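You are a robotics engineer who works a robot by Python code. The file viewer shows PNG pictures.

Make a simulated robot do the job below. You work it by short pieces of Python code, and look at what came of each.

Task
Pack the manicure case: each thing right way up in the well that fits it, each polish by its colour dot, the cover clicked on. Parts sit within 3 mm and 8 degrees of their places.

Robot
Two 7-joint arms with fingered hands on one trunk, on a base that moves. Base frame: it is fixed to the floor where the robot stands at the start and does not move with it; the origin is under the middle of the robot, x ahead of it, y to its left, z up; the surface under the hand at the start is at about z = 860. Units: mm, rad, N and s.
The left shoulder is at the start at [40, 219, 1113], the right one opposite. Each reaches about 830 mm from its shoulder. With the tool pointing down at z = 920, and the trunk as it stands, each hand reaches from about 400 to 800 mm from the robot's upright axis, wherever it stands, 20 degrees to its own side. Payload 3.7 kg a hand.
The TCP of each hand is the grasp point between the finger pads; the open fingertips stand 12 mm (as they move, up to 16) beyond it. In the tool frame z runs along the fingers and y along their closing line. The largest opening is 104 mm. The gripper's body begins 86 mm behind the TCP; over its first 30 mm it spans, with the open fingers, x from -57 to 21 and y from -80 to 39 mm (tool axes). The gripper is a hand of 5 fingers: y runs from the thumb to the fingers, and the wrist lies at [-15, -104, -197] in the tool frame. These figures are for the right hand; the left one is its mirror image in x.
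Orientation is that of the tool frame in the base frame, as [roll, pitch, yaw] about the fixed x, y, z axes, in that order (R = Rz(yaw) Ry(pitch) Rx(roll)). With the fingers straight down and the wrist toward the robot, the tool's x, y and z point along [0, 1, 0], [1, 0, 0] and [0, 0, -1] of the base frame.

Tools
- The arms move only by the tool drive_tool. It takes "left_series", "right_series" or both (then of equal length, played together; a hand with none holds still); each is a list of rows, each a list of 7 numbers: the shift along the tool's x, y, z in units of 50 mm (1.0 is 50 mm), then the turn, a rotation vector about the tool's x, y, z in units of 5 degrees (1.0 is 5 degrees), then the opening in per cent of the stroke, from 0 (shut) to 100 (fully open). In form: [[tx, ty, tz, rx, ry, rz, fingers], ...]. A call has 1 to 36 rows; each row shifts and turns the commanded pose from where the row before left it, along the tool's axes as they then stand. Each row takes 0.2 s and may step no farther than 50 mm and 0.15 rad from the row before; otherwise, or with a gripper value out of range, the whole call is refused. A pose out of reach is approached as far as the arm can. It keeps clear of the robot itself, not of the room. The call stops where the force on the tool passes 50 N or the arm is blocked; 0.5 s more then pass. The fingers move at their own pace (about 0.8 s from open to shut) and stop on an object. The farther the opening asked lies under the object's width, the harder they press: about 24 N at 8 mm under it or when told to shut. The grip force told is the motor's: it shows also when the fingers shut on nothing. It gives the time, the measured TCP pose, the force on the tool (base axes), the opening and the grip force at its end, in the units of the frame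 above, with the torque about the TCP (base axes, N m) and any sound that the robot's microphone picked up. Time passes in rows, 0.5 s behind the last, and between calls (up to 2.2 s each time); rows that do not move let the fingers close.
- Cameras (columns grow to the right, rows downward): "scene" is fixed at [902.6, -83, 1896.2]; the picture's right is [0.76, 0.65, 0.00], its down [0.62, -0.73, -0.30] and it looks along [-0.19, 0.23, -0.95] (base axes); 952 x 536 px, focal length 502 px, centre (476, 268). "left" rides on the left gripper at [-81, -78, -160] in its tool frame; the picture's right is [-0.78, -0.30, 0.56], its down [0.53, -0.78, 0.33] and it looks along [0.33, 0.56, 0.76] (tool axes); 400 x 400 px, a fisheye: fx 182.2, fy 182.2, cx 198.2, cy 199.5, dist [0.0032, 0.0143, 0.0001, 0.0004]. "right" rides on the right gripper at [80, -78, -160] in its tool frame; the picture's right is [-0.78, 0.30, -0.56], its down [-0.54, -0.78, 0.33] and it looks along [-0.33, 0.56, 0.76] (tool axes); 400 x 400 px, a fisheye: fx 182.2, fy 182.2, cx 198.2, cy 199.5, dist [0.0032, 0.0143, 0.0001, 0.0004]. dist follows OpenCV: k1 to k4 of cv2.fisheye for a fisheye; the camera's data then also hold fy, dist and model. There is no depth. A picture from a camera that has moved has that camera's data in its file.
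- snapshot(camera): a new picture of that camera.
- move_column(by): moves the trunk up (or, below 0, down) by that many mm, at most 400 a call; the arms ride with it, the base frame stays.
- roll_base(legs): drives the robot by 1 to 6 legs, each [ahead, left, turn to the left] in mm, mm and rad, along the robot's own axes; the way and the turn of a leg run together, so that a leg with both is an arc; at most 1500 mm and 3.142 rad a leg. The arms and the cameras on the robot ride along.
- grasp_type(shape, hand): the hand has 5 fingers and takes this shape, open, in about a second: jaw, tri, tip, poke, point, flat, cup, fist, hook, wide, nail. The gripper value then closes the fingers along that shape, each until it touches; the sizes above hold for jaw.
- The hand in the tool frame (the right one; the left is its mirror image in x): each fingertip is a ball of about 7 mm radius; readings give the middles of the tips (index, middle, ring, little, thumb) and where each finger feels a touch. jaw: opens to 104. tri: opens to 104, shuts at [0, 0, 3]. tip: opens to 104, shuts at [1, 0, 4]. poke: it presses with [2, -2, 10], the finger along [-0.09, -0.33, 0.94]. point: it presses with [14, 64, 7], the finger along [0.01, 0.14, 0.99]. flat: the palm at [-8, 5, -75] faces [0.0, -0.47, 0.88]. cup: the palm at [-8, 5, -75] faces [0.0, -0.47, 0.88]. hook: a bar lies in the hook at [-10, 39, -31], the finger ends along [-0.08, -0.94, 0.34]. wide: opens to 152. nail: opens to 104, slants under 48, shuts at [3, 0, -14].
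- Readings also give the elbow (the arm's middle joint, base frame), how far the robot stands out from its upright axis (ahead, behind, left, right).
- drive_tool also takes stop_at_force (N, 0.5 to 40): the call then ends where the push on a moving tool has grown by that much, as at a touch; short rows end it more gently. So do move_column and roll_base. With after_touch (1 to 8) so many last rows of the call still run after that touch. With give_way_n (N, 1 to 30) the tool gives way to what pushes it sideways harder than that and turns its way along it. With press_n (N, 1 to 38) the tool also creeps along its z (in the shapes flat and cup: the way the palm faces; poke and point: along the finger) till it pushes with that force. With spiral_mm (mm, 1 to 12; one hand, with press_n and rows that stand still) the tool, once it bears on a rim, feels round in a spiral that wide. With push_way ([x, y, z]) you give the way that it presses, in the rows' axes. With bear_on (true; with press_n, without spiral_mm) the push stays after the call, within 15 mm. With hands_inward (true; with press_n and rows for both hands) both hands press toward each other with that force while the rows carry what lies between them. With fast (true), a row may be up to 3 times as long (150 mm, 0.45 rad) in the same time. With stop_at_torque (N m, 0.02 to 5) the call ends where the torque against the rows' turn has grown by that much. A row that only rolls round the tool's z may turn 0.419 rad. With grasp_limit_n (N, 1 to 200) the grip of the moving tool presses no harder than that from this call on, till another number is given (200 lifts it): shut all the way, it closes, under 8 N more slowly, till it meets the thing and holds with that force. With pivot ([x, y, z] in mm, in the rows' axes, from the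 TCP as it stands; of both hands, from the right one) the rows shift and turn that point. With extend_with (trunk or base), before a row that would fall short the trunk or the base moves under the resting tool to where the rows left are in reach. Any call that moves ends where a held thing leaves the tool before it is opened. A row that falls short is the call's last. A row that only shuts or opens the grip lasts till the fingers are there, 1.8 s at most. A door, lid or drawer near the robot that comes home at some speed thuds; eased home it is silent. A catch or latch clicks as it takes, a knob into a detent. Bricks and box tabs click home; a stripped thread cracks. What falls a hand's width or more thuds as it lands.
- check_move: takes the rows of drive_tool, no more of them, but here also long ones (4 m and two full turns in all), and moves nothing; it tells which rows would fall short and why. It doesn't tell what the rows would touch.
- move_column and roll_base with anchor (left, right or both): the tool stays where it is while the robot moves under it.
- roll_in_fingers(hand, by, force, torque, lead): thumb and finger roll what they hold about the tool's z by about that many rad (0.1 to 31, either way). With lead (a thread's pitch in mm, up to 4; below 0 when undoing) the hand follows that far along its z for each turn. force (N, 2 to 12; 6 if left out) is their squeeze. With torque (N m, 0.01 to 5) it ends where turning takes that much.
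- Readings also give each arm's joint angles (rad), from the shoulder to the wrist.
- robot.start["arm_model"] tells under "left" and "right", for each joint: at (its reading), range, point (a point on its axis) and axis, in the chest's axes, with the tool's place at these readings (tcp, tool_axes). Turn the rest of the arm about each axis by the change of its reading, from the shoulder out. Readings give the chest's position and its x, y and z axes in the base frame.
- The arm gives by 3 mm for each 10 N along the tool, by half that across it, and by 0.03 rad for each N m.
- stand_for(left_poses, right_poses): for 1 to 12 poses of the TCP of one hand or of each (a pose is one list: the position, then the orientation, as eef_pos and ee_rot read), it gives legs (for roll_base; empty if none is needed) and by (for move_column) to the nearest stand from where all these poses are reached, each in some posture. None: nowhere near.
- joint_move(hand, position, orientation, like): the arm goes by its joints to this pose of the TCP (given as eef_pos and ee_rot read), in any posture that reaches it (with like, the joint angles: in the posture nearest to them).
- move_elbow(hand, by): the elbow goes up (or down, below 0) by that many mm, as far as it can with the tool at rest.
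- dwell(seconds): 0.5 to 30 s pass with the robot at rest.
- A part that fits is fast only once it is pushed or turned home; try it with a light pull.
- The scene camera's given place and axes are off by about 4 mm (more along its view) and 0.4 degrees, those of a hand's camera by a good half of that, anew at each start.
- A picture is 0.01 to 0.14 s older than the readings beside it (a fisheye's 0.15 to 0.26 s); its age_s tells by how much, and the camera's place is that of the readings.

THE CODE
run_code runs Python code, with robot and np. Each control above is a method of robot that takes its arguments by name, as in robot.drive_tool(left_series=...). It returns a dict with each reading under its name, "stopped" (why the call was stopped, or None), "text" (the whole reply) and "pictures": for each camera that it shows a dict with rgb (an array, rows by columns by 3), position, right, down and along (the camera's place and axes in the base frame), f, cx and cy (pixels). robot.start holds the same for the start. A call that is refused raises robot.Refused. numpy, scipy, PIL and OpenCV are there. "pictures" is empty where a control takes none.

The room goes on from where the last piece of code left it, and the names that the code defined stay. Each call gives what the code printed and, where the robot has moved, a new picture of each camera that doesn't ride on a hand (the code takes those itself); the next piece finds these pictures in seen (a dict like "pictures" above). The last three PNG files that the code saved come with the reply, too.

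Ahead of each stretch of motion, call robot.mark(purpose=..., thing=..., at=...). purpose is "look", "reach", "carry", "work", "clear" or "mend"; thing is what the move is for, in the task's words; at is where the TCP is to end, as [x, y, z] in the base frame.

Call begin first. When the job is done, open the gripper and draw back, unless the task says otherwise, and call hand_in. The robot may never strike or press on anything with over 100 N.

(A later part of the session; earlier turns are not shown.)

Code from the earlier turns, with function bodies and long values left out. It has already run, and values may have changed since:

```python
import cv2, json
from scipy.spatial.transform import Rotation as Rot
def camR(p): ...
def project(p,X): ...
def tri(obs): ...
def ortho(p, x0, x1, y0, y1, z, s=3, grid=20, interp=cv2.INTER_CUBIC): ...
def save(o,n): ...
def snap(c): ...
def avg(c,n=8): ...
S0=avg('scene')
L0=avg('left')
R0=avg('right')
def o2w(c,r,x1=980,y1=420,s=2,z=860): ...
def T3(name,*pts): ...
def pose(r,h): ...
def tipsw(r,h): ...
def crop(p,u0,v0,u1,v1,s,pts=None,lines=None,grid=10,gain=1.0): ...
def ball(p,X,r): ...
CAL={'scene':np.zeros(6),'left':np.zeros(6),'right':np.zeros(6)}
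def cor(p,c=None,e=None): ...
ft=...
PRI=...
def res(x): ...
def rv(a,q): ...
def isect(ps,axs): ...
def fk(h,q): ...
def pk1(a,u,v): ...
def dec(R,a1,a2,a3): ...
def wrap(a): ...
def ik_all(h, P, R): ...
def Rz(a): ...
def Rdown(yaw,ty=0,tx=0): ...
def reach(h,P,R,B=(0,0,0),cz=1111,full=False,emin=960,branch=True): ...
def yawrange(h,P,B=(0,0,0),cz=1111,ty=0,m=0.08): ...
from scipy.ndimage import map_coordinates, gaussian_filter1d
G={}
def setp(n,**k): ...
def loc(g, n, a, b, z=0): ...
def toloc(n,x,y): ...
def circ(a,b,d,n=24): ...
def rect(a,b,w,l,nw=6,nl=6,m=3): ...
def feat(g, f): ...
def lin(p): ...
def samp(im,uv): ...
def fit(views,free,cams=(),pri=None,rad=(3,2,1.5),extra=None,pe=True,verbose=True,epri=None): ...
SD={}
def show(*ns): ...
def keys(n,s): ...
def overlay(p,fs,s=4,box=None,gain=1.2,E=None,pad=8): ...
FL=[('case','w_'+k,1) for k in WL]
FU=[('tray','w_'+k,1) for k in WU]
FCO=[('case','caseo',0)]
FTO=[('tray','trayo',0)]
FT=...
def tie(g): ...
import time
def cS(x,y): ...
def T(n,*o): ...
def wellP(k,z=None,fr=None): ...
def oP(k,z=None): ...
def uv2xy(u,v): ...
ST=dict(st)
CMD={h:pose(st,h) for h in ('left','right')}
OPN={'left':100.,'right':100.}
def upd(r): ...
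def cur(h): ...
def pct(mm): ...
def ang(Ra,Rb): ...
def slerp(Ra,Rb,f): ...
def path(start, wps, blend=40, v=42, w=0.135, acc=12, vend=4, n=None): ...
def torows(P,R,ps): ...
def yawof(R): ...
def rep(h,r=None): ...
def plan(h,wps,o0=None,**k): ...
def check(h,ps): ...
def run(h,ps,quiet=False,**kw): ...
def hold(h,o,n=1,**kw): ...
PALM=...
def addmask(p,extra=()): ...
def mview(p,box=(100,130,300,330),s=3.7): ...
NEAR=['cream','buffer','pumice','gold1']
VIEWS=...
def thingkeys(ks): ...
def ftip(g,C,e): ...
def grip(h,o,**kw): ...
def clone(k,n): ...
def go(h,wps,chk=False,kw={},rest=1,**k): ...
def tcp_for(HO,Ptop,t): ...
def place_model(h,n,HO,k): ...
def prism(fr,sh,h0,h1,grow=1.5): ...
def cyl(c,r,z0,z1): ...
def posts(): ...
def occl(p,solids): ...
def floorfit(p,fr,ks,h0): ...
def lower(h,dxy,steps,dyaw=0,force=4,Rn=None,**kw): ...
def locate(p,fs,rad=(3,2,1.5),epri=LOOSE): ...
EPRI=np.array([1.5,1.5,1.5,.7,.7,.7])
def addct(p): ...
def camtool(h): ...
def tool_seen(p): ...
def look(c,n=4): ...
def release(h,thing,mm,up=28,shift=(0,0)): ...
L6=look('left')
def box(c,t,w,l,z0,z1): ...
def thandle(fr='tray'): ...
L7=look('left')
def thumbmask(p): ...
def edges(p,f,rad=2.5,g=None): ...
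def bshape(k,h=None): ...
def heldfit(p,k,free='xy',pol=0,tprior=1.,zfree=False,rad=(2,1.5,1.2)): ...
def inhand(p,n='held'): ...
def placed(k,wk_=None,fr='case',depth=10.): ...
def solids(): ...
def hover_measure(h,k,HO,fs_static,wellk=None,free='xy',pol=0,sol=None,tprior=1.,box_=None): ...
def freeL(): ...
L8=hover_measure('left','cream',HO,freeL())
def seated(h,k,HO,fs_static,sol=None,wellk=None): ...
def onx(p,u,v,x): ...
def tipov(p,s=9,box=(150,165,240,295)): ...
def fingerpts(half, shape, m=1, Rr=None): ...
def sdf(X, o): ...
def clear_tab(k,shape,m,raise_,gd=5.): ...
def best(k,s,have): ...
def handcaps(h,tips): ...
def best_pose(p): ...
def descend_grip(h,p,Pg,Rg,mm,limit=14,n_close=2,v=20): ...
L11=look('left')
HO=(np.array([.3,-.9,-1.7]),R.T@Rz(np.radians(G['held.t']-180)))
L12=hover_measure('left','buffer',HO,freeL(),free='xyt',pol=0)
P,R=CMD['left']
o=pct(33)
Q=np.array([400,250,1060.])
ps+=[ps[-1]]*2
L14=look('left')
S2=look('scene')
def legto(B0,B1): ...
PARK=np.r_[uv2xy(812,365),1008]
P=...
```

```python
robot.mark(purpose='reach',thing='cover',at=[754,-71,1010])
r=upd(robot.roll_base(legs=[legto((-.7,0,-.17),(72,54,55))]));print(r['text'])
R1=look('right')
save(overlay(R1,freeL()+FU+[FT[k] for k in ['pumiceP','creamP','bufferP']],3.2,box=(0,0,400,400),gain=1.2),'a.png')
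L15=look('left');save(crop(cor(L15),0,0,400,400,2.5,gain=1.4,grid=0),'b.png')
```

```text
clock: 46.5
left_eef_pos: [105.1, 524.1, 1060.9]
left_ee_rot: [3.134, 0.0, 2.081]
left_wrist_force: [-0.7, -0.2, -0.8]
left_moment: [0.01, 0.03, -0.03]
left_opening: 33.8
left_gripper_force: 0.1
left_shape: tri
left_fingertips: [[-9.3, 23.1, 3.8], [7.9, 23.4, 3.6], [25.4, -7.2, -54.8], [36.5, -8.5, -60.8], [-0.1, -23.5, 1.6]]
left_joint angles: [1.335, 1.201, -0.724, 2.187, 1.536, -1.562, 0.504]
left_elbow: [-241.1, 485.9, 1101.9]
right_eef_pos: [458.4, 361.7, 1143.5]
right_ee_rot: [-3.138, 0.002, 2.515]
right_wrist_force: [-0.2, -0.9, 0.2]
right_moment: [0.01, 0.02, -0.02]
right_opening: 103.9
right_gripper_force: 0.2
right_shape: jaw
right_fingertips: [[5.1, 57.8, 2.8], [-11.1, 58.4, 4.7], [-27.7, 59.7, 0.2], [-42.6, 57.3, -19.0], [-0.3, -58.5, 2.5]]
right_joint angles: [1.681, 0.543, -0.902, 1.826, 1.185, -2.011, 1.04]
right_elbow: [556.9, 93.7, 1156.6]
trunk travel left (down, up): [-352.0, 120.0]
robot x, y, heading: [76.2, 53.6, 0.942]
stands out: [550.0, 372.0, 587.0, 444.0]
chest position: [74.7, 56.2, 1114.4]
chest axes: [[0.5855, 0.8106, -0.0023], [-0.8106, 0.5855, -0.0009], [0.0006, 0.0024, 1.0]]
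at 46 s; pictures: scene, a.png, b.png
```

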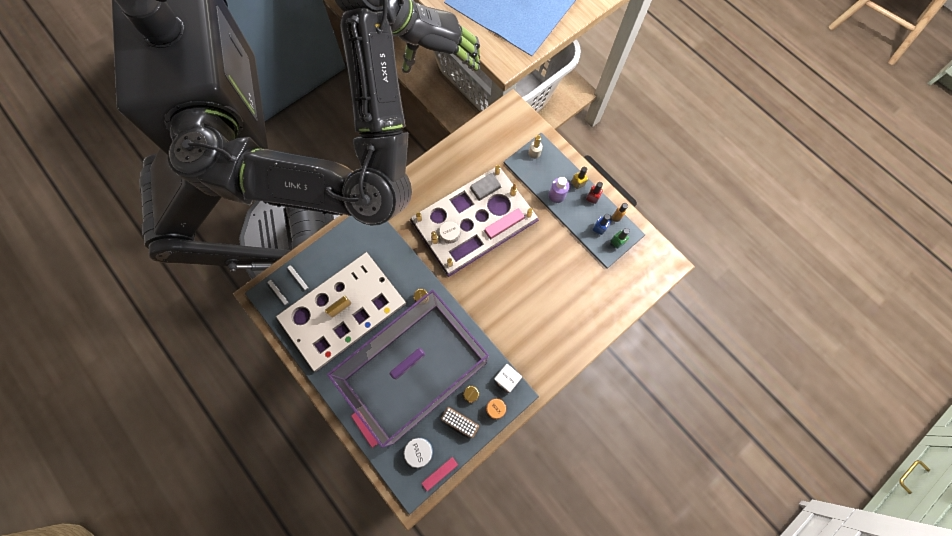

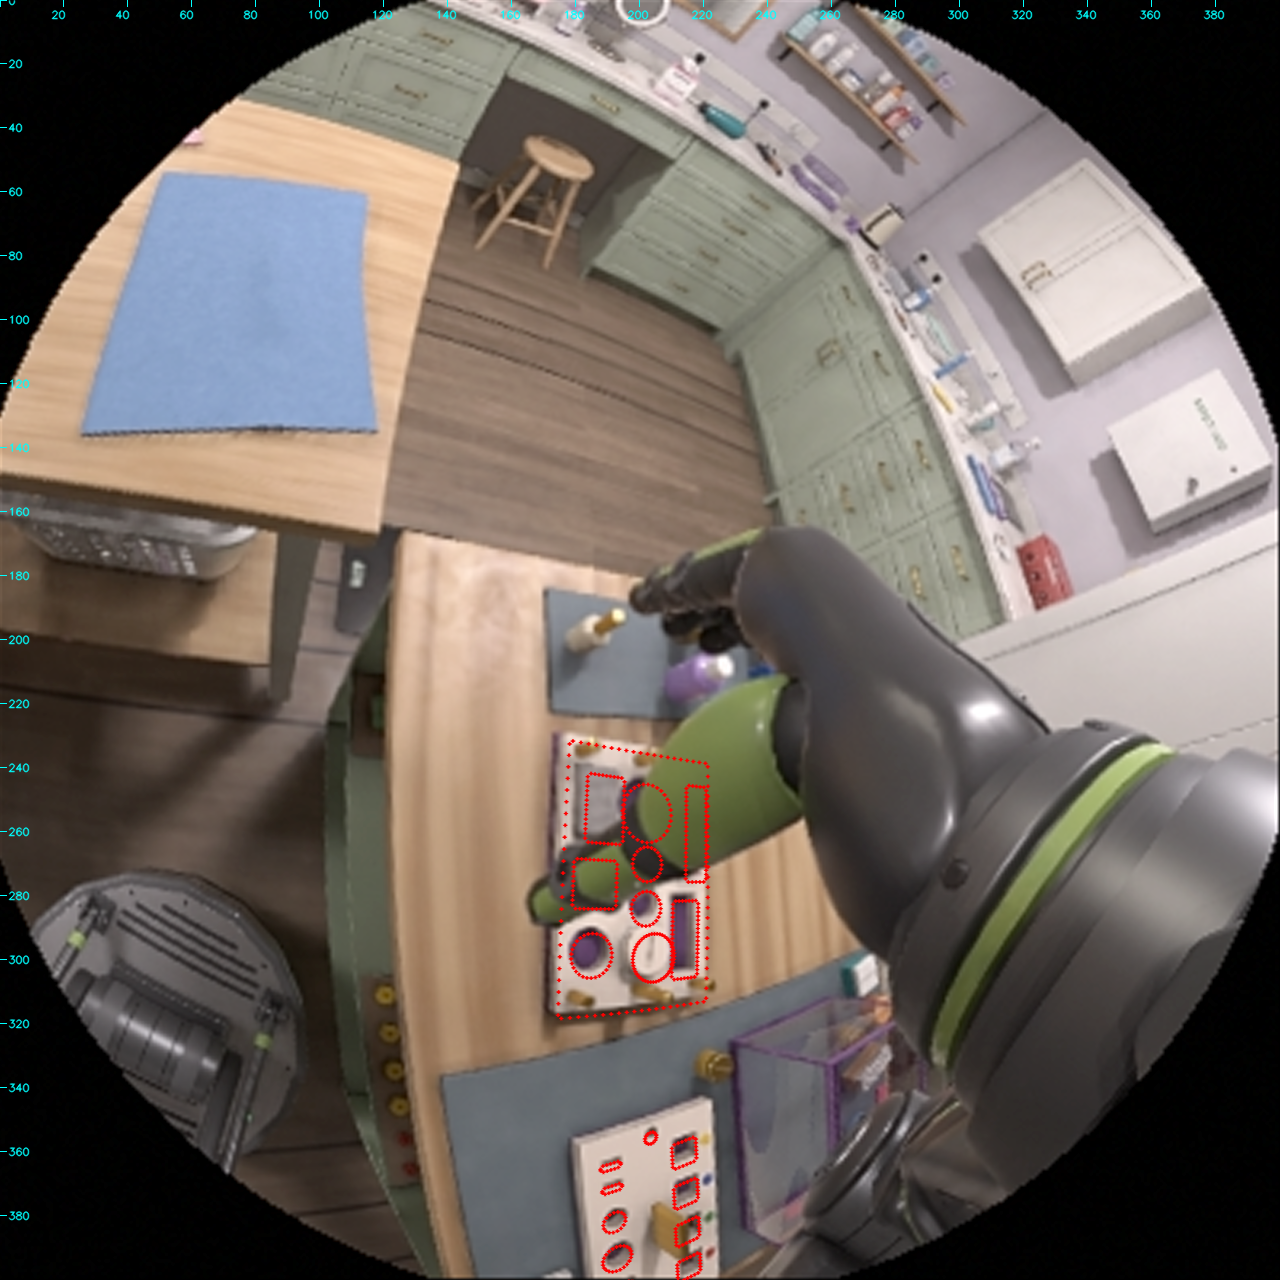

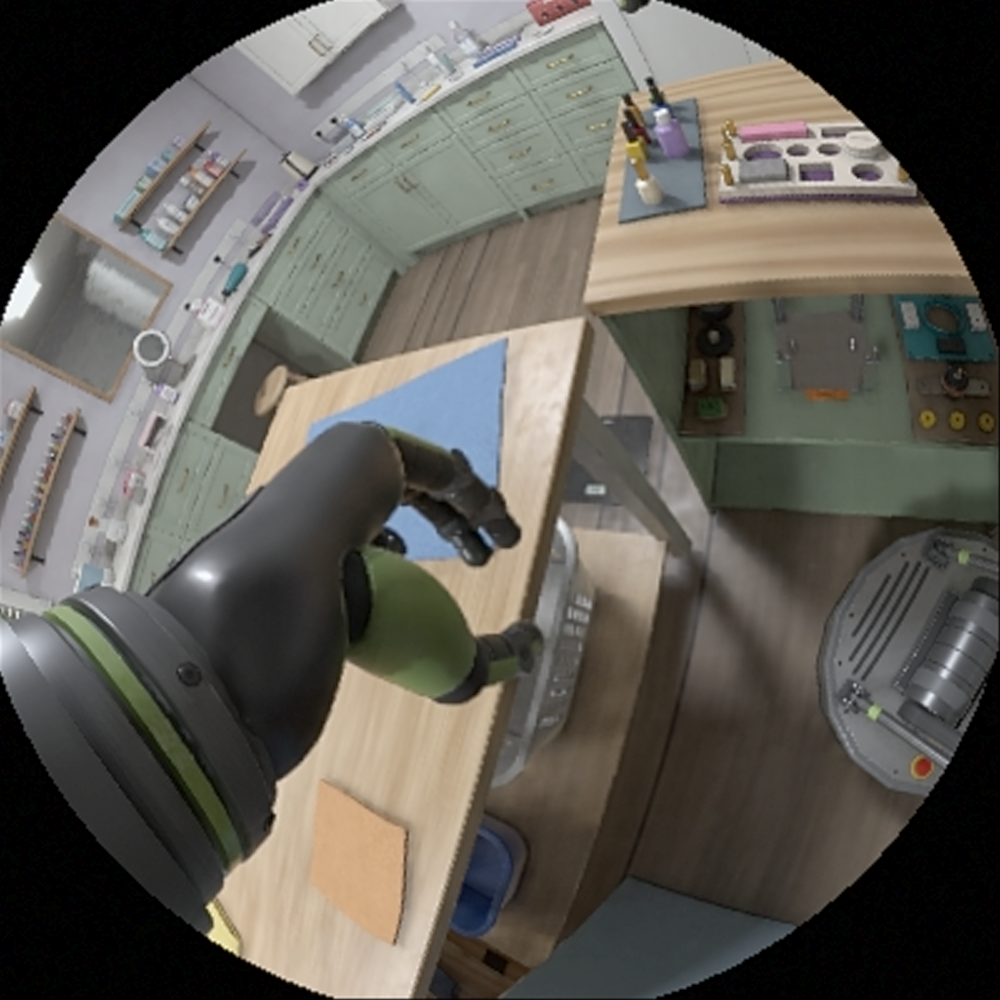

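```python
def curB(): b=ST['robot x, y, heading'];return (b[0],b[1],np.degrees(b[2]))
setp('cover',x=754.2,y=-72,z=992,t=-9.5)
r=upd(robot.grasp_type(shape='tri',hand='right'));OPN['right']=100.
Rcv=Rdown(-9.5)
go('right',[((700,40,1105),Rdown(5),60),((754.2,-72,1075),Rcv,pct(36)),((754.2,-72,1045),Rcv)],blend=[150,25],chk=True,vend=2,rest=2)
print(ST['right_joint angles'],ST['right_elbow'],ST['chest position'])
R2=look('right')
setp('covero',w=238,l=160);setp('chandle',w=68,l=16,h=25)
FC=[('cover','covero',0,0),('cover','chandle',0,0)]
save(overlay(R2,freeL()+FU+FTO+FC+[FT[k] for k in ['pumiceP','creamP','bufferP','gold1','gold2','wax','tips','pads','brush']],3.2,box=(0,0,400,400),gain=1.2),'a.png')
```

```text
right t=52.2 P [ 753.8  -75.1 1045.4] yaw -9.6 err [-0.4 -3.1  0.4] [ 0.23 -0.   -0.06] F [0.1, -0.1, 0.9] open 37.4 grip 0.1 | stopped: None
    left_mean force: [0.12, 0.13, 0.17]
    right_mean force: [0.18, 0.15, 0.37]
    right joints allow a turn about the tool's z of: [0.349, -2.094]
[1.974, 1.831, -1.429, 1.866, 1.035, -1.772, 0.932] [493.0, -273.7, 1092.6] [74.8, 53.8, 1114.5]
at 52 s; pictures: scene, a.png
```

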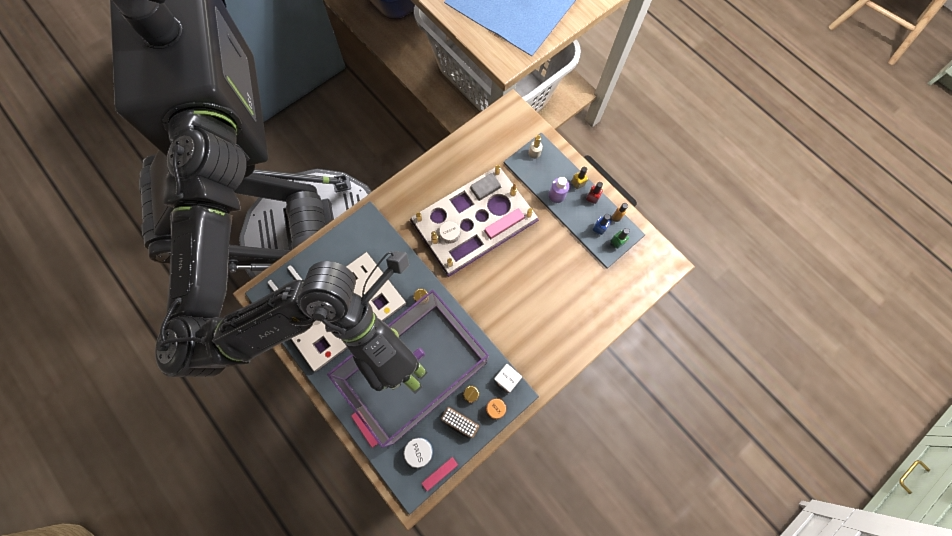

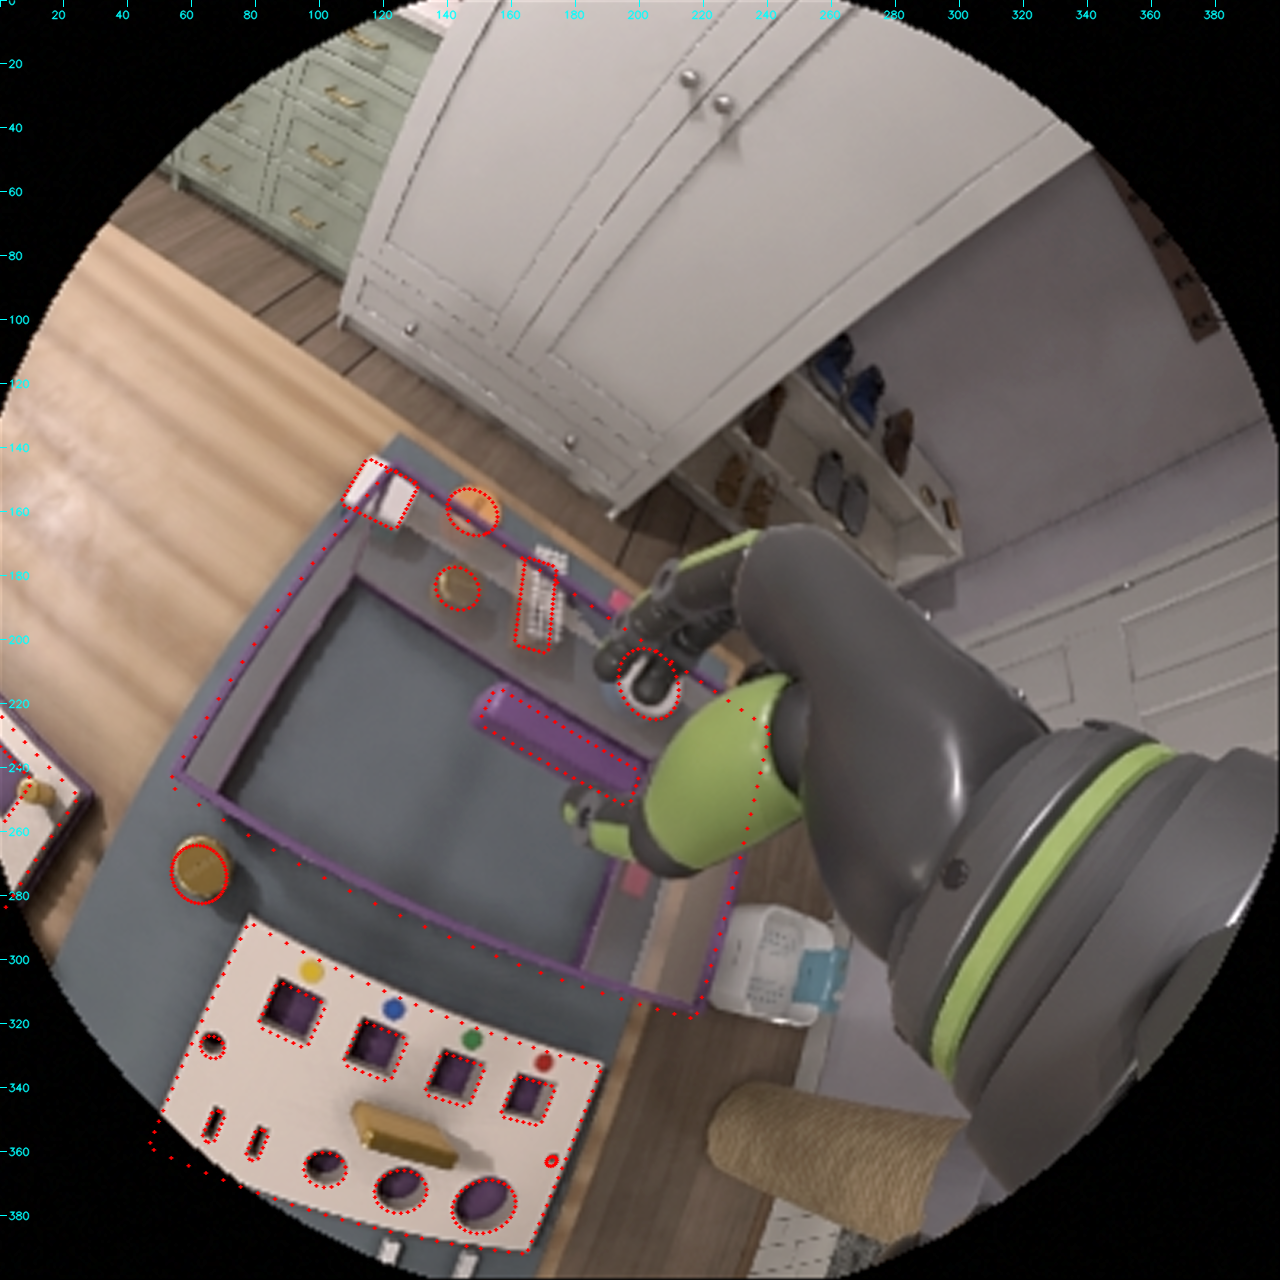

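```python
import inspect
STAND='B';setp('stB',x=0,y=0,z=0,t=0)
def cor(p,c=None,e=None,g=None):
    g=g or G;c=CAL[p['cam']] if c is None else c
    if e is None: e=p.get('e',np.zeros(6))
    c=c+e;R=camR(p);U,_,Vt=np.linalg.svd(R);R=U@Vt;pos=p['position']
    if p.get('stand'):
        s='st'+p['stand'];D=Rz(g[s+'.t']*1e-3);o=np.array([650,100,0.]);pos=o+D@(pos-o)+[g[s+'.x'],g[s+'.y'],g[s+'.z']];R=R@D.T
    q=dict(p);q['position']=pos+R.T@c[3:];q['right'],q['down'],q['along']=Rot.from_rotvec(c[:3]*1e-3).as_matrix().T@R;q['stand']=None
    return q
def fit(views,free,cams=(),pri=None,rad=(3,2,1.5),extra=None,pe=True,verbose=True,epri=None):
    pri=pri or {}
    free=[k for k in dict.fromkeys(free) if k in G];g0={k:G[k] for k in free}
    pv=[p for p,_ in views if pe and p['cam']!='scene']
    for rd in rad:
        E=[[edges(p,f,rd) for f in fs] for p,fs in views]
        CAT=[(np.vstack([d['uv'] for d in Es]),np.vstack([d['n'] for d in Es]),np.concatenate([d['sig'] for d in Es])) for Es in E]
        x0=np.r_[[G[k] for k in free],np.concatenate([CAL[c] for c in cams]+[p.get('e',np.zeros(6)) for p in pv]+[np.zeros(0)])]
        def un(x):
            g=dict(G);g.update(zip(free,x));i=len(free);C=dict(CAL)
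            for c in cams: C[c]=x[i:i+6];i+=6
            e={}
            for p in pv: e[id(p)]=x[i:i+6];i+=6
            return g,C,e
        def rs(x,rob=True):
            g,C,e=un(x);r=[];cache={}
            for (p,fs),Es,(uv,n,sig) in zip(views,E,CAT):
                q=cor(p,C[p['cam']],e.get(id(p)),g);Xs=[]
                for d in Es:
                    k=d['f'][:2]
                    if k not in cache: cache[k]=feat(g,d['f'])[0]
                    Xs.append(cache[k][d['idx']])
                z=np.sum((project(q,np.vstack(Xs))-uv)*n,1)/sig
                r.append(np.sign(z)*np.sqrt(2.*np.log1p(z*z/2.)+1e-18)*.6 if rob else z)
            if not rob: return r
            for c in cams: r.append(C[c]/PRI[c])
            for p in pv: r.append(e[id(p)]/p.get('epri',EPRI if epri is None else epri))
            r.append([(g[k]-pri[k][0])/pri[k][1] if k in pri else (g[k]-g0[k])/15 for k in free])
            if extra: r.append(extra(g,C,e))
            return np.concatenate(r)
        x=x0.copy()
        for it in range(8):
            r0=rs(x);J=np.stack([(rs(x+np.eye(len(x))[i]*1e-3)-r0)/1e-3 for i in range(len(x))],1)
            dx=-np.linalg.solve(J.T@J+1e-6*np.eye(len(x)),J.T@r0);a=1.
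            while a>.05 and np.sum(rs(x+a*dx)**2)>np.sum(r0**2): a/=2
            x=x+a*dx
            if np.abs(dx*a).max()<.02: break
        g,C,e=un(x);G.update(g)
        for c in cams: CAL[c]=C[c].copy()
        for p in pv: p['e']=e[id(p)].copy()
    sd=np.sqrt(np.diag(np.linalg.inv(J.T@J+1e-6*np.eye(len(x)))));SD.update(zip(free,sd))
    if verbose:
        print('fit',[(p['cam'],len(z),round(float(np.median(abs(z))),2)) for (p,_),z in zip(views,rs(x,False)) if len(z)])
        for i,c in enumerate(cams): print(c,CAL[c].round(1),sd[len(free)+6*i:len(free)+6*i+6].round(1))
    return E
def look(c,n=4):
    ps=[snap(c) for _ in range(n)];p=dict(ps[0]);p['rgb']=np.clip(np.mean([q['rgb'].astype(float) for q in ps],0)+.5,0,255).astype(np.uint8);p['cam']=c
    p['st']=dict(ST)
    if c!='scene': addct(p);addmask(p);p['stand']=STAND
    return p
def addmask(p,extra=()):
    h=p['cam'];b=dict(p);b['e']=np.zeros(6);q=cor(b);P,R=tool_seen(b);m=np.zeros((400,400),np.uint8);pl=PALM.copy()
    if h=='right': pl[:,0]=395-pl[:,0];pl[:,1]-=3
    cv2.fillPoly(m,[pl.astype(np.int32)],1)
    for a,b,r in handcaps(h,p['st'][h+'_fingertips']):
        uv=np.vstack([project(q,ball(q,P+R@x,r+1.2)) for x in (a,b)]);cv2.fillConvexPoly(m,cv2.convexHull(uv.round().astype(np.int32)),1)
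    p['mask']=cv2.dilate(m,np.ones((3,3),np.uint8));return p
for p in (R1,R2): p['stand']='B'
R1['epri']=np.array([5,5,5,3,3,3.])
occl(R1,solids()+[thandle()]);occl(R2,solids()+[thandle()])
save(np.hstack([tipov(R2,box=(160,165,250,295)),tipov(R1,box=(160,165,250,295))]),'a.png')
print(R2['st']['right_fingertips'])
```

```text
[[8.9, 26.1, 3.5], [-9.3, 25.7, 3.2], [-24.9, -7.2, -54.9], [-35.2, -7.6, -62.1], [-0.3, -26.3, 2.9]]
at 52 s; pictures: a.png
```

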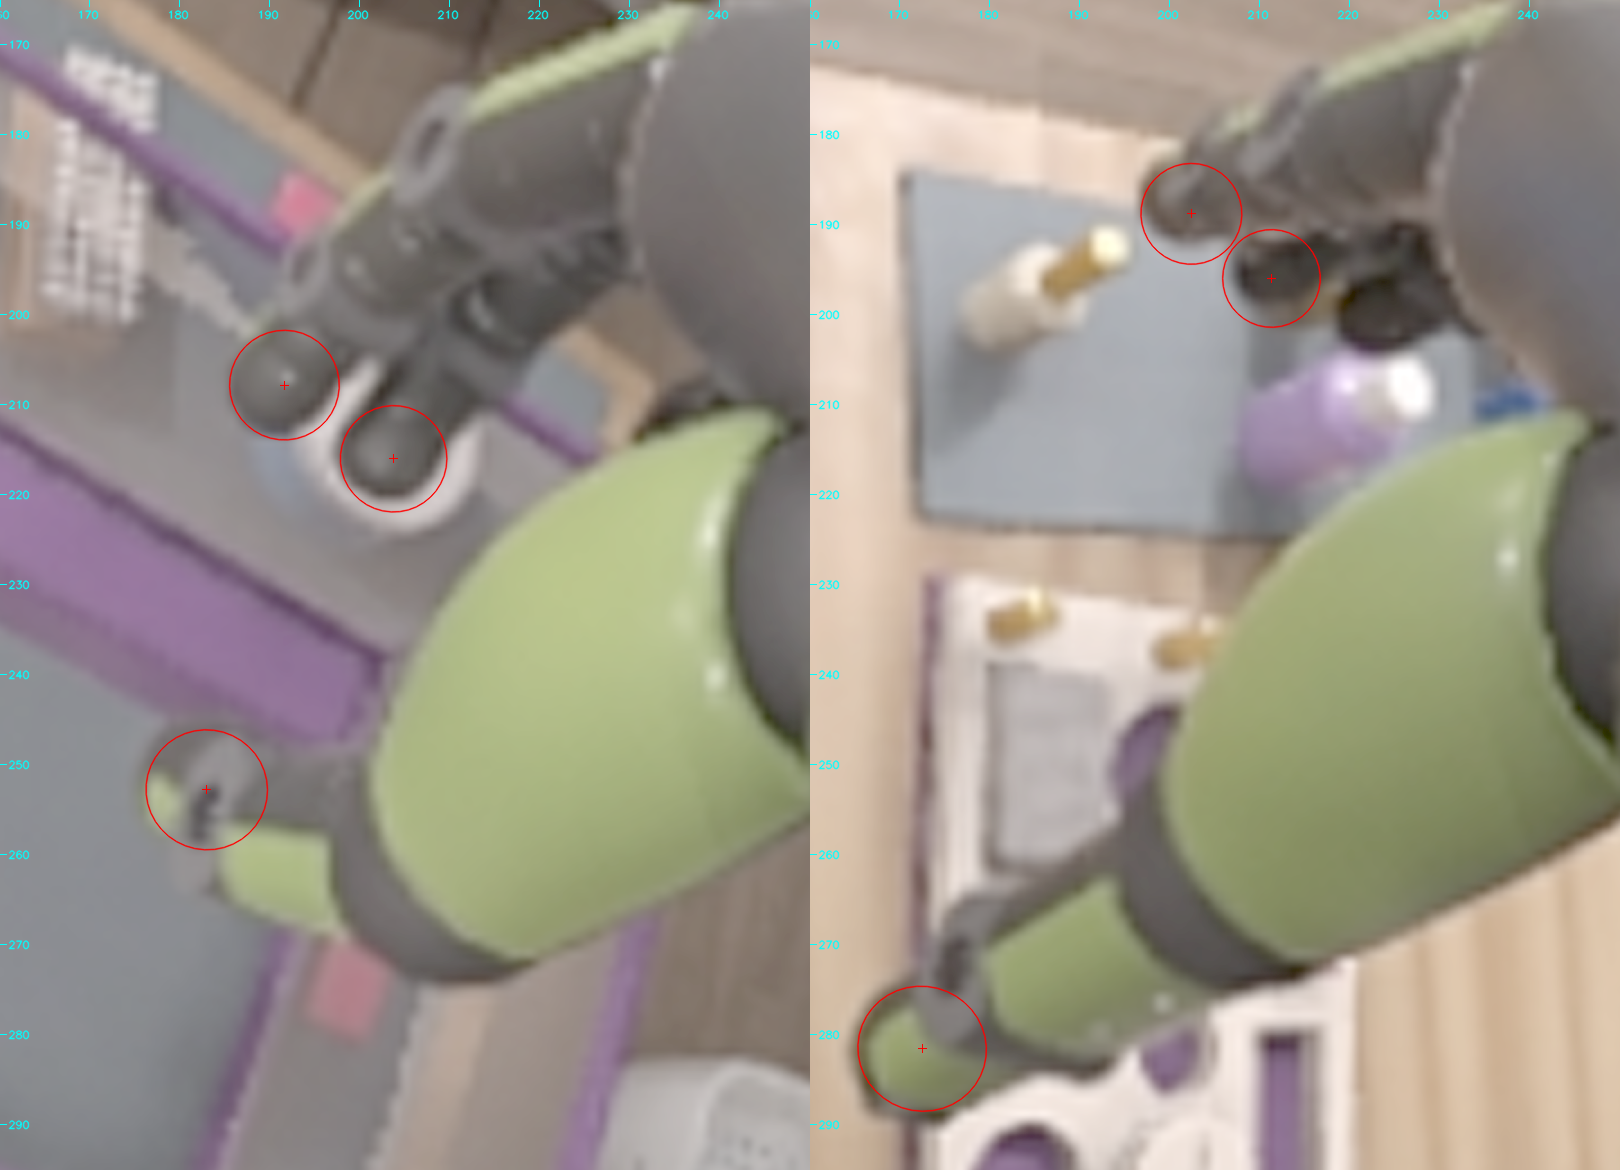

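```python
FTO_=[('left',L6['st']['left_fingertips'][0],(199.1,204.8)),('left',L6['st']['left_fingertips'][1],(187.8,212.1)),('left',L6['st']['left_fingertips'][4],(213.5,267.5)),
('right',[8.9,26.1,3.5],(191.2,207.5)),('right',[-9.3,25.7,3.2],(203.7,215.)),('right',[-.3,-26.3,2.9],(182.8,251.8)),('right',[5.6,58.2,3.],(202.3,186.8)),('right',[-11,58.8,4.3],(212.3,194.6)),('right',[0,-58.6,2],(172.8,282))]
def camintool(h,c):
    t,Rct=camtool(h);p=dict(L0 if h=='left' else R0);p.update(position=t,right=Rct[0],down=Rct[1],along=Rct[2],stand=None);return cor(p,c,np.zeros(6))
def ftip2(g,C,e):
    r=[(project(cor(S0,C['scene']),P)-uv)/s/1.5 for j,P,uv,s in ft if j==0]
    cs={h:camintool(h,C[h]) for h in('left','right')}
    return np.concatenate(r+[(project(cs[h],np.array(X))-uv)/.7 for h,X,uv in FTO_])
FAR=['wax','tips','pads','gold2']
occl(S2,solids())
VIEWS[0]=(S0,VIEWS[0][1]+[FT[k] for k in FAR]);VIEWS[1]=(R0,VIEWS[1][1]+[FT[k] for k in ['wax','tips','pads']]);VIEWS[2]=(L0,VIEWS[2][1]+[FT[k] for k in ['wax','tips','gold2']])
for p in (L7,L8,L11,L12): p['e']=p['e']*0
VIEWS+=[(L7,FU+FTO+[FT['buffer']]),(L8,FL+FCO),(L11,FL+FCO+FU+FTO),(L12,FL+FCO),(R1,FL+FCO+FU+FTO),(R2,FU+FTO+FCO+[FT[k] for k in ['gold1','gold2','wax','tips']])]
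t0=time.time()
E=fit(VIEWS,keys('case','xyzt')+keys('tray','xyzt')+thingkeys(NEAR+FAR)+keys('stB','xyzt'),cams=('scene','right','left'),extra=ftip2,pri={'stB.x':(0,2),'stB.y':(0,2),'stB.z':(0,.7),'stB.t':(0,3)},rad=(2.5,1.5))
print(time.time()-t0)
show('case','tray','stB','gold1',*FAR,*['s_'+k for k in FAR]);print([p['e'].round(1).tolist() for p,_ in VIEWS[1:]])
Sc=cor(S0)
save(overlay(R2,FC,6.5,box=(40,130,250,330),gain=1.2),'a.png')
```

```text
fit [('scene', 1001, 0.28), ('right', 933, 0.23), ('left', 911, 0.25), ('left', 308, 0.28), ('left', 197, 0.29), ('left', 279, 0.23), ('left', 504, 0.26), ('left', 324, 0.32), ('left', 122, 0.3), ('left', 357, 0.24), ('left', 230, 0.33), ('right', 304, 0.26), ('right', 431, 0.25)]
scene [ 1.4 11.   0.4  5.1 -0.2  0.5] [2.  1.8 1.4 1.9 2.1 0.7]
right [-6.8  2.8 -2.7  1.4  1.3 -2. ] [1.6 1.6 1.5 0.4 0.5 0.8]
left [-0.9  1.2  0.8  0.6 -1.4  2.2] [1.1 0.9 1.2 0.4 0.3 0.6]
29.306833505630493
case x=631.3(0.4) y=257.5(0.4) z=880.3(0.7) t=-16.4(0.1)
tray x=556.1(0.4) y=-77.8(0.3) z=885.7(0.6) t=-11.3(0.1)
stB x=-1.9(0.8) y=-0.1(0.9) z=-0.3(0.6) t=-1.1(1.7)
gold1 x=662.6(0.4) y=48.7(0.4) z=891.6(0.7) t=0.0(0.0)
wax x=924.1(0.5) y=-23.9(0.7) z=893.2(0.9) t=0.0(0.0)
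tips x=905.1(0.4) y=35.8(0.7) z=893.0(0.8) t=-0.3(0.6)
pads x=862.2(0.6) y=-180.2(0.7) z=894.6(1.1) t=0.0(0.0)
gold2 x=869.1(0.5) y=-34.1(0.7) z=889.9(1.0) t=0.0(0.0)
s_wax w=35.7(0.4)
s_tips w=39.2(0.4) l=39.8(0.3)
s_pads w=51.2(0.4)
s_gold2 w=28.9(0.4)
[[-1.1, 0.2, -0.6, 0.7, 0.2, -0.6], [-0.0, 0.2, -0.7, 1.0, -0.0, 1.2], [-3.3, 0.2, -0.3, 1.5, 0.7, 1.4], [-0.3, 0.5, 0.3, 1.0, -0.0, -0.9], [-0.9, 0.5, 0.3, 0.2, 1.0, -0.6], [0.8, -0.0, -1.3, -0.2, -1.3, 0.0], [-0.1, -0.0, 0.3, -0.2, 0.9, -0.7], [-0.2, -0.7, 0.7, -0.6, -0.0, -0.2], [0.8, 0.9, 1.5, -0.6, 0.3, 0.7], [-0.7, -0.5, -1.2, 0.3, -0.3, 0.2], [-5.5, 8.7, 7.0, 1.5, 4.1, 1.8], [0.4, -0.3, -0.5, -0.3, 0.3, -0.1]]
at 52 s; pictures: a.png
```

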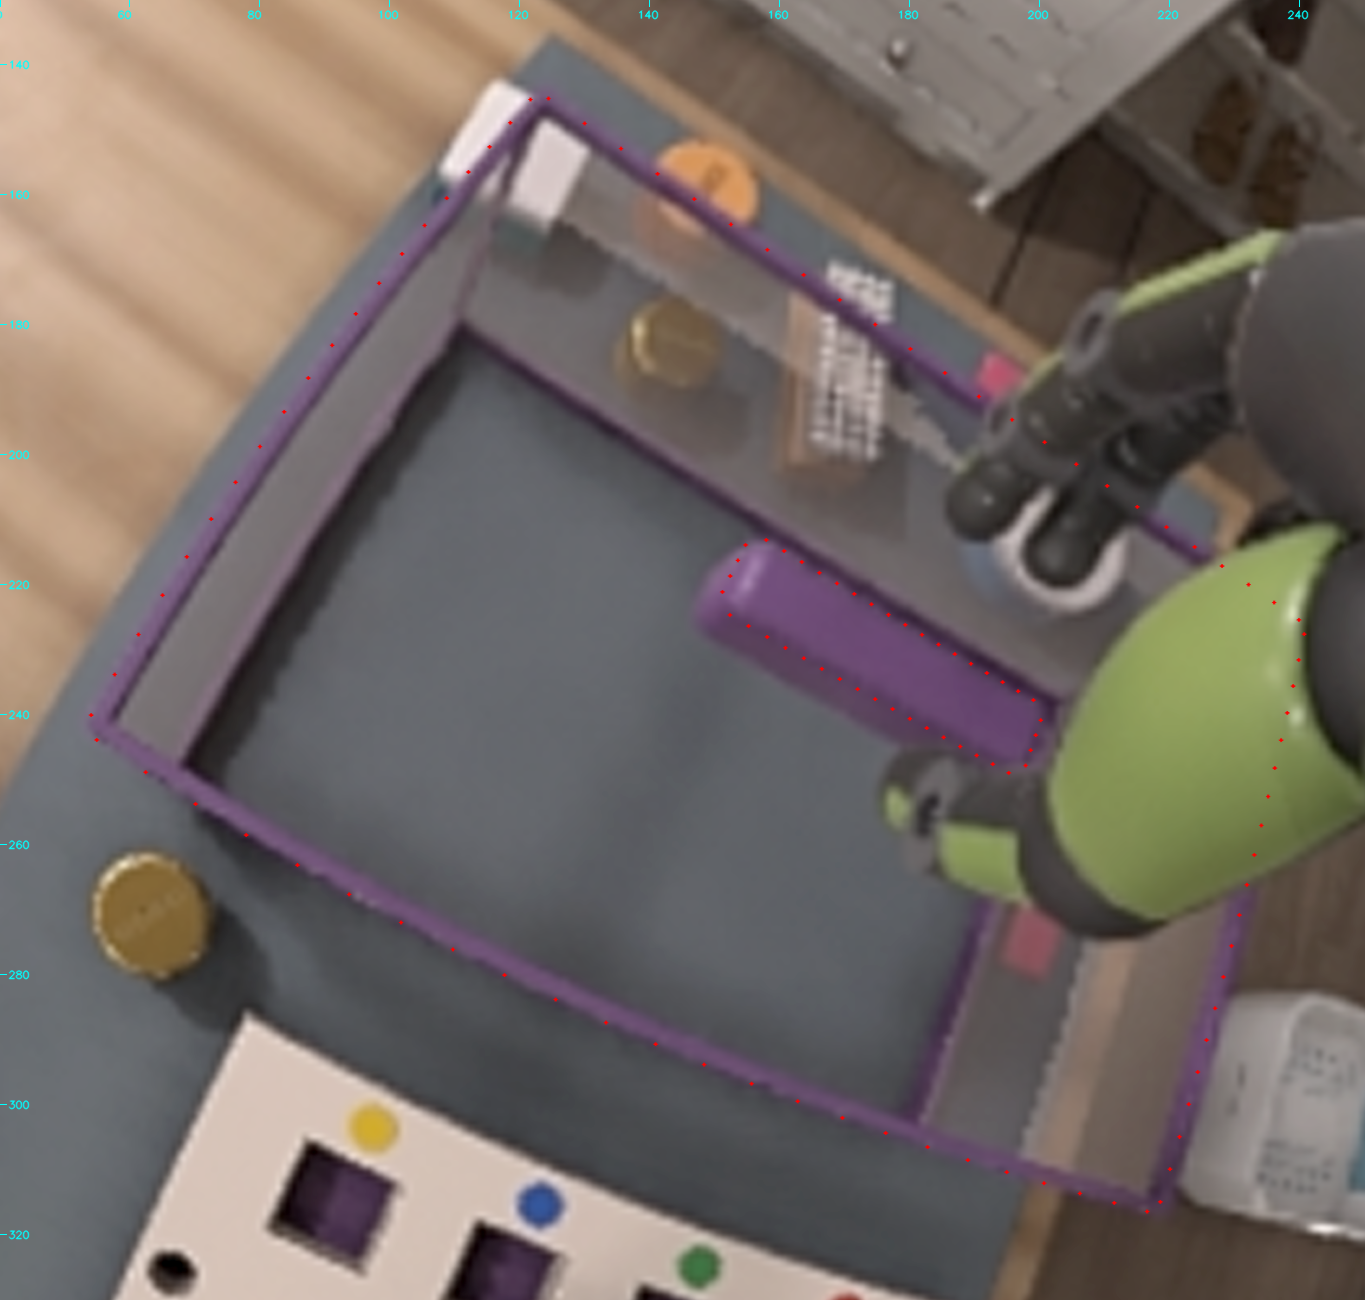

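```python
_edges3=edges
def edges(p,f,rad=2.5,g=None):
    if len(f)>3 and isinstance(f[3],str):
        q=cor(p);X,N=feat(G,f);T_=np.cross([0,0,1.],N);uv=project(q,X);t=project(q,X+T_*.5)-uv;t/=np.linalg.norm(t,axis=1)[:,None];n=np.c_[-t[:,1],t[:,0]]
        s=np.arange(-rad-3,rad+3.01,.125);im=p['rgb']/255.
        I=np.mean([samp(im,uv[:,None]+s[None,:,None]*n[:,None]+k*t[:,None]) for k in (-1,0,1)],0)
        D=gaussian_filter1d((.35*I[...,0]+.65*I[...,2]-I[...,1])/(I.mean(2)+.15),4,axis=1)
        k=(D*np.exp(-.5*(s/(rad*1.5))**2)*(abs(s)<=rad)).argmax(1);out=np.zeros(len(X));stg=np.zeros(len(X))
        for i in range(len(X)):
            j=k[i];w=np.clip(D[i]-.6*D[i,j],0,None)*(abs(s-s[j])<2.8);out[i]=(w@s)/(w.sum()+1e-12);stg[i]=D[i,j]
        ok=(stg>.08)&(abs(out)<rad)&(uv.min(1)>4)&(uv[:,0]<im.shape[1]-4)&(uv[:,1]<im.shape[0]-4)&(np.hypot(uv[:,0]-q['cx'],uv[:,1]-q['cy'])<(205 if 'model' in q else 1e4))
        if 'mask' in p: ok&=map_coordinates(p['mask'],[uv[:,1],uv[:,0]],order=0,mode='nearest')==0
        return dict(f=f,idx=np.where(ok)[0],uv=(uv+out[:,None]*n)[ok],n=n[ok],sig=np.full(ok.sum(),.4),wall=None)
    return _edges3(p,f,rad,g)
setp('ctop',w=235,l=157,h=-1.5);setp('cbot',w=235,l=157,h=-120)
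FCR=[('cover','ctop',0,'ridge'),('cover','cbot',0,'ridge')]
fit([(p,FCR) for p in (S0,R0,L0,L6,R2,L11)],keys('cover','xyzt')+keys('ctop','wl')+keys('cbot','wlh'),pe=False,rad=(2.5,2,1.5))
show('cover','ctop','cbot')
save(overlay(R2,FCR+FC[1:],6.5,box=(40,130,250,330),gain=1.2),'a.png');save(overlay(L6,FCR+FC[1:],7,box=(115,15,305,195),gain=1.4),'b.png')
```

```text
fit [('scene', 168, 0.47), ('right', 166, 0.46), ('left', 167, 0.72), ('left', 150, 0.48), ('right', 130, 0.43), ('left', 86, 0.87)]
cover x=754.7(0.1) y=-72.7(0.1) z=992.6(0.1) t=-9.5(0.1)
ctop w=236.1(0.3) l=156.9(0.2) h=-1.5(0.0)
cbot w=235.3(0.3) l=155.7(0.3) h=-118.7(0.2)
at 52 s; pictures: a.png, b.png
```

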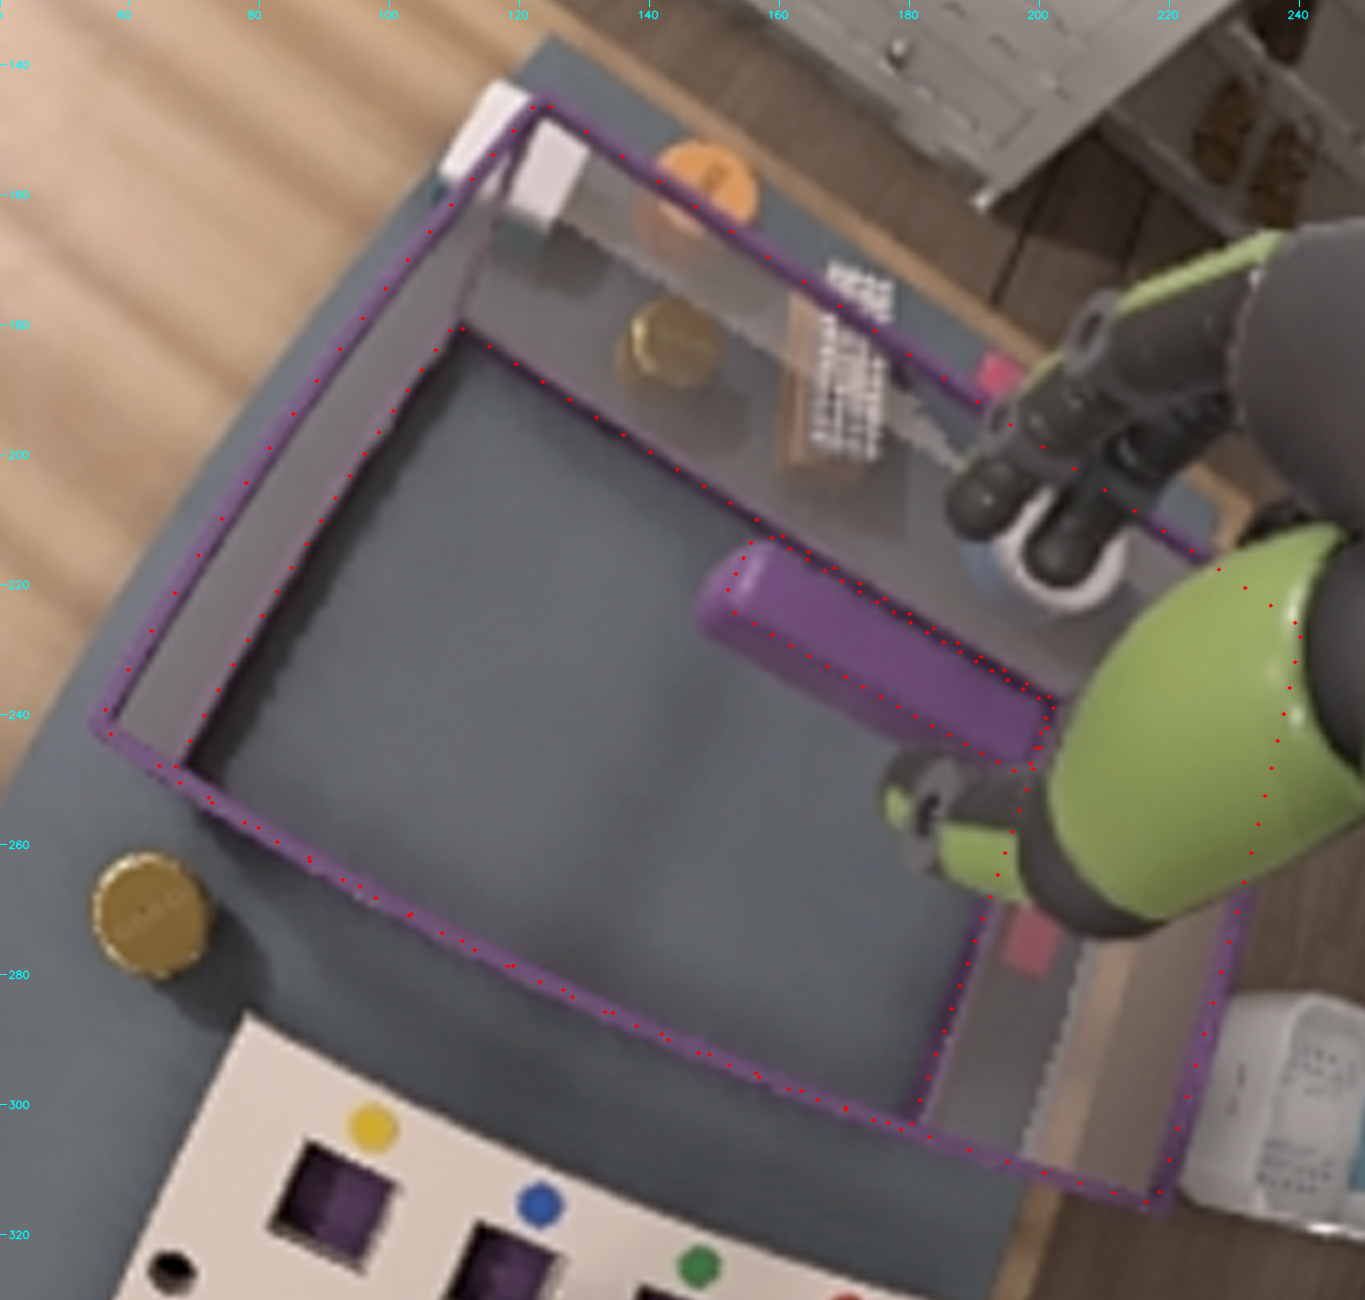

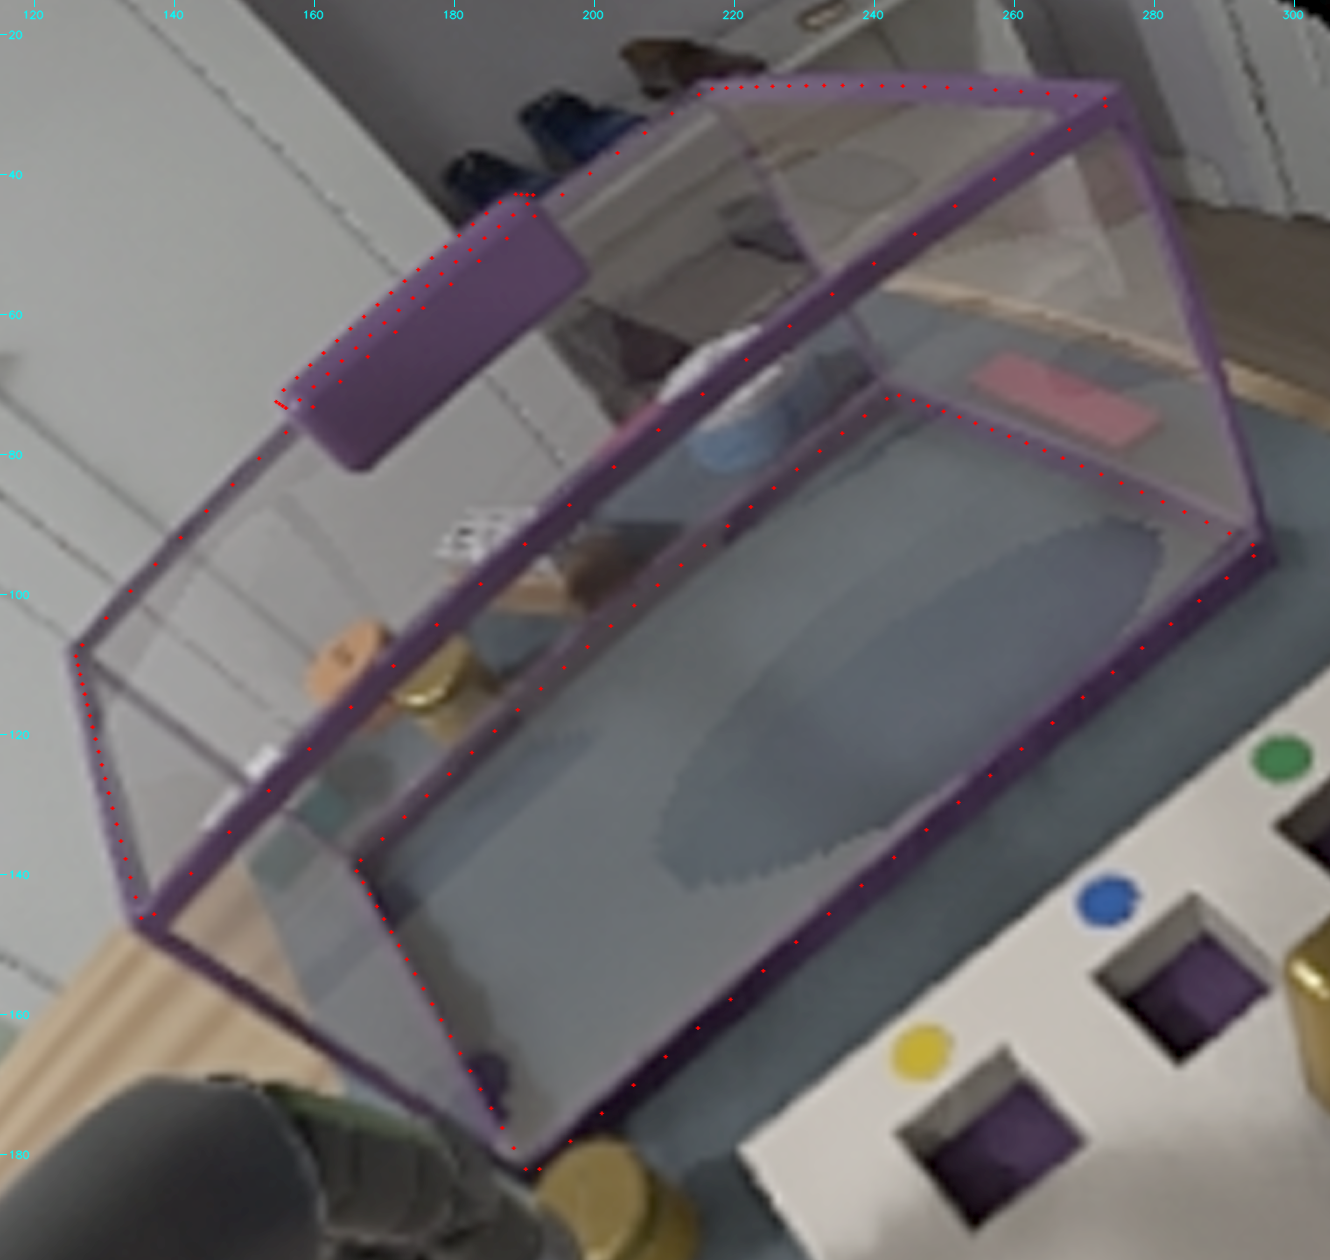

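```python
def best_pose(p):
    P,R=tool_seen(p);b=dict(p);b['e']=np.zeros(6);s='st'+str(p.get('stand'));off=np.array([G.get(s+'.'+c,0) for c in 'xyz'])
    P2=(tool_seen(b)[0]+pose(p['st'],p['cam'])[0]+off)/2
    return np.r_[.75*P[:2]+.25*P2[:2],.4*P[2]+.6*P2[2]],R
ZM=867.3
Rcv=Rdown(G['cover.t']);Pg=oP('cover',1007.)+Rcv@[0,.4,0]
descend_grip('right',R2,Pg,Rcv,0,limit=24,n_close=3)
R3=look('right');occl(R3,[thandle()]);R3['e']=locate(R3,FU+FTO)['e'];print(R3['e'].round(1),tool_seen(R3)[0],Pg)
clone_=lambda a,b:[G.__setitem__(b+'.'+c,G[a+'.'+c]) for c in 'xyzt']
clone_('cover','cov');FCH=[('cov','ctop',0,'ridge'),('cov','cbot',0,'ridge')]
fit([(R3,FCH)],keys('cov','xyzt'),pe=False,rad=(2.5,2,1.5));show('cover','cov');print(inhand(R3,'cov')[0])
```

```text
right t=55.7 P [ 756.3  -72.3 1007.5] yaw -9.4 err [-0.  -0.6  0.3] [ 0.13 -0.05  0.07] F [1.4, -1.2, 0.0] open 8.7 grip 24.1 | stopped: None
    left_mean force: [0.11, 0.16, 0.01]
    right_mean force: [1.08, -0.2, 0.06]
    right_touch: [[7.6, 7.7, 3.5], [-8.6, 8.2, 3.7], -, -, [0.3, -8.1, 3.2]]
    right joints allow a turn about the tool's z of: [0.524, -2.269]
   tips [[7.8, 12.0, 4.5], [-8.0, 11.9, 3.9], [-24.9, -6.4, -62.5], [-35.9, -8.2, -67.3], [0.6, -12.8, 3.1]]
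[ 1.4  2.5 -0.7 -0.8 -0.4 -0.9] [ 754.69383309  -70.65115907 1008.2109857 ] [ 755.14210809  -72.7722455  1007.        ]
fit [('right', 134, 0.41)]
cover x=754.7(0.1) y=-72.7(0.1) z=992.6(0.1) t=-9.5(0.1)
cov x=754.7(0.1) y=-72.8(0.1) z=993.1(0.3) t=-9.6(0.1)
[-2.13785285  0.26974423 15.08930067]
at 56 s; pictures: scene
```

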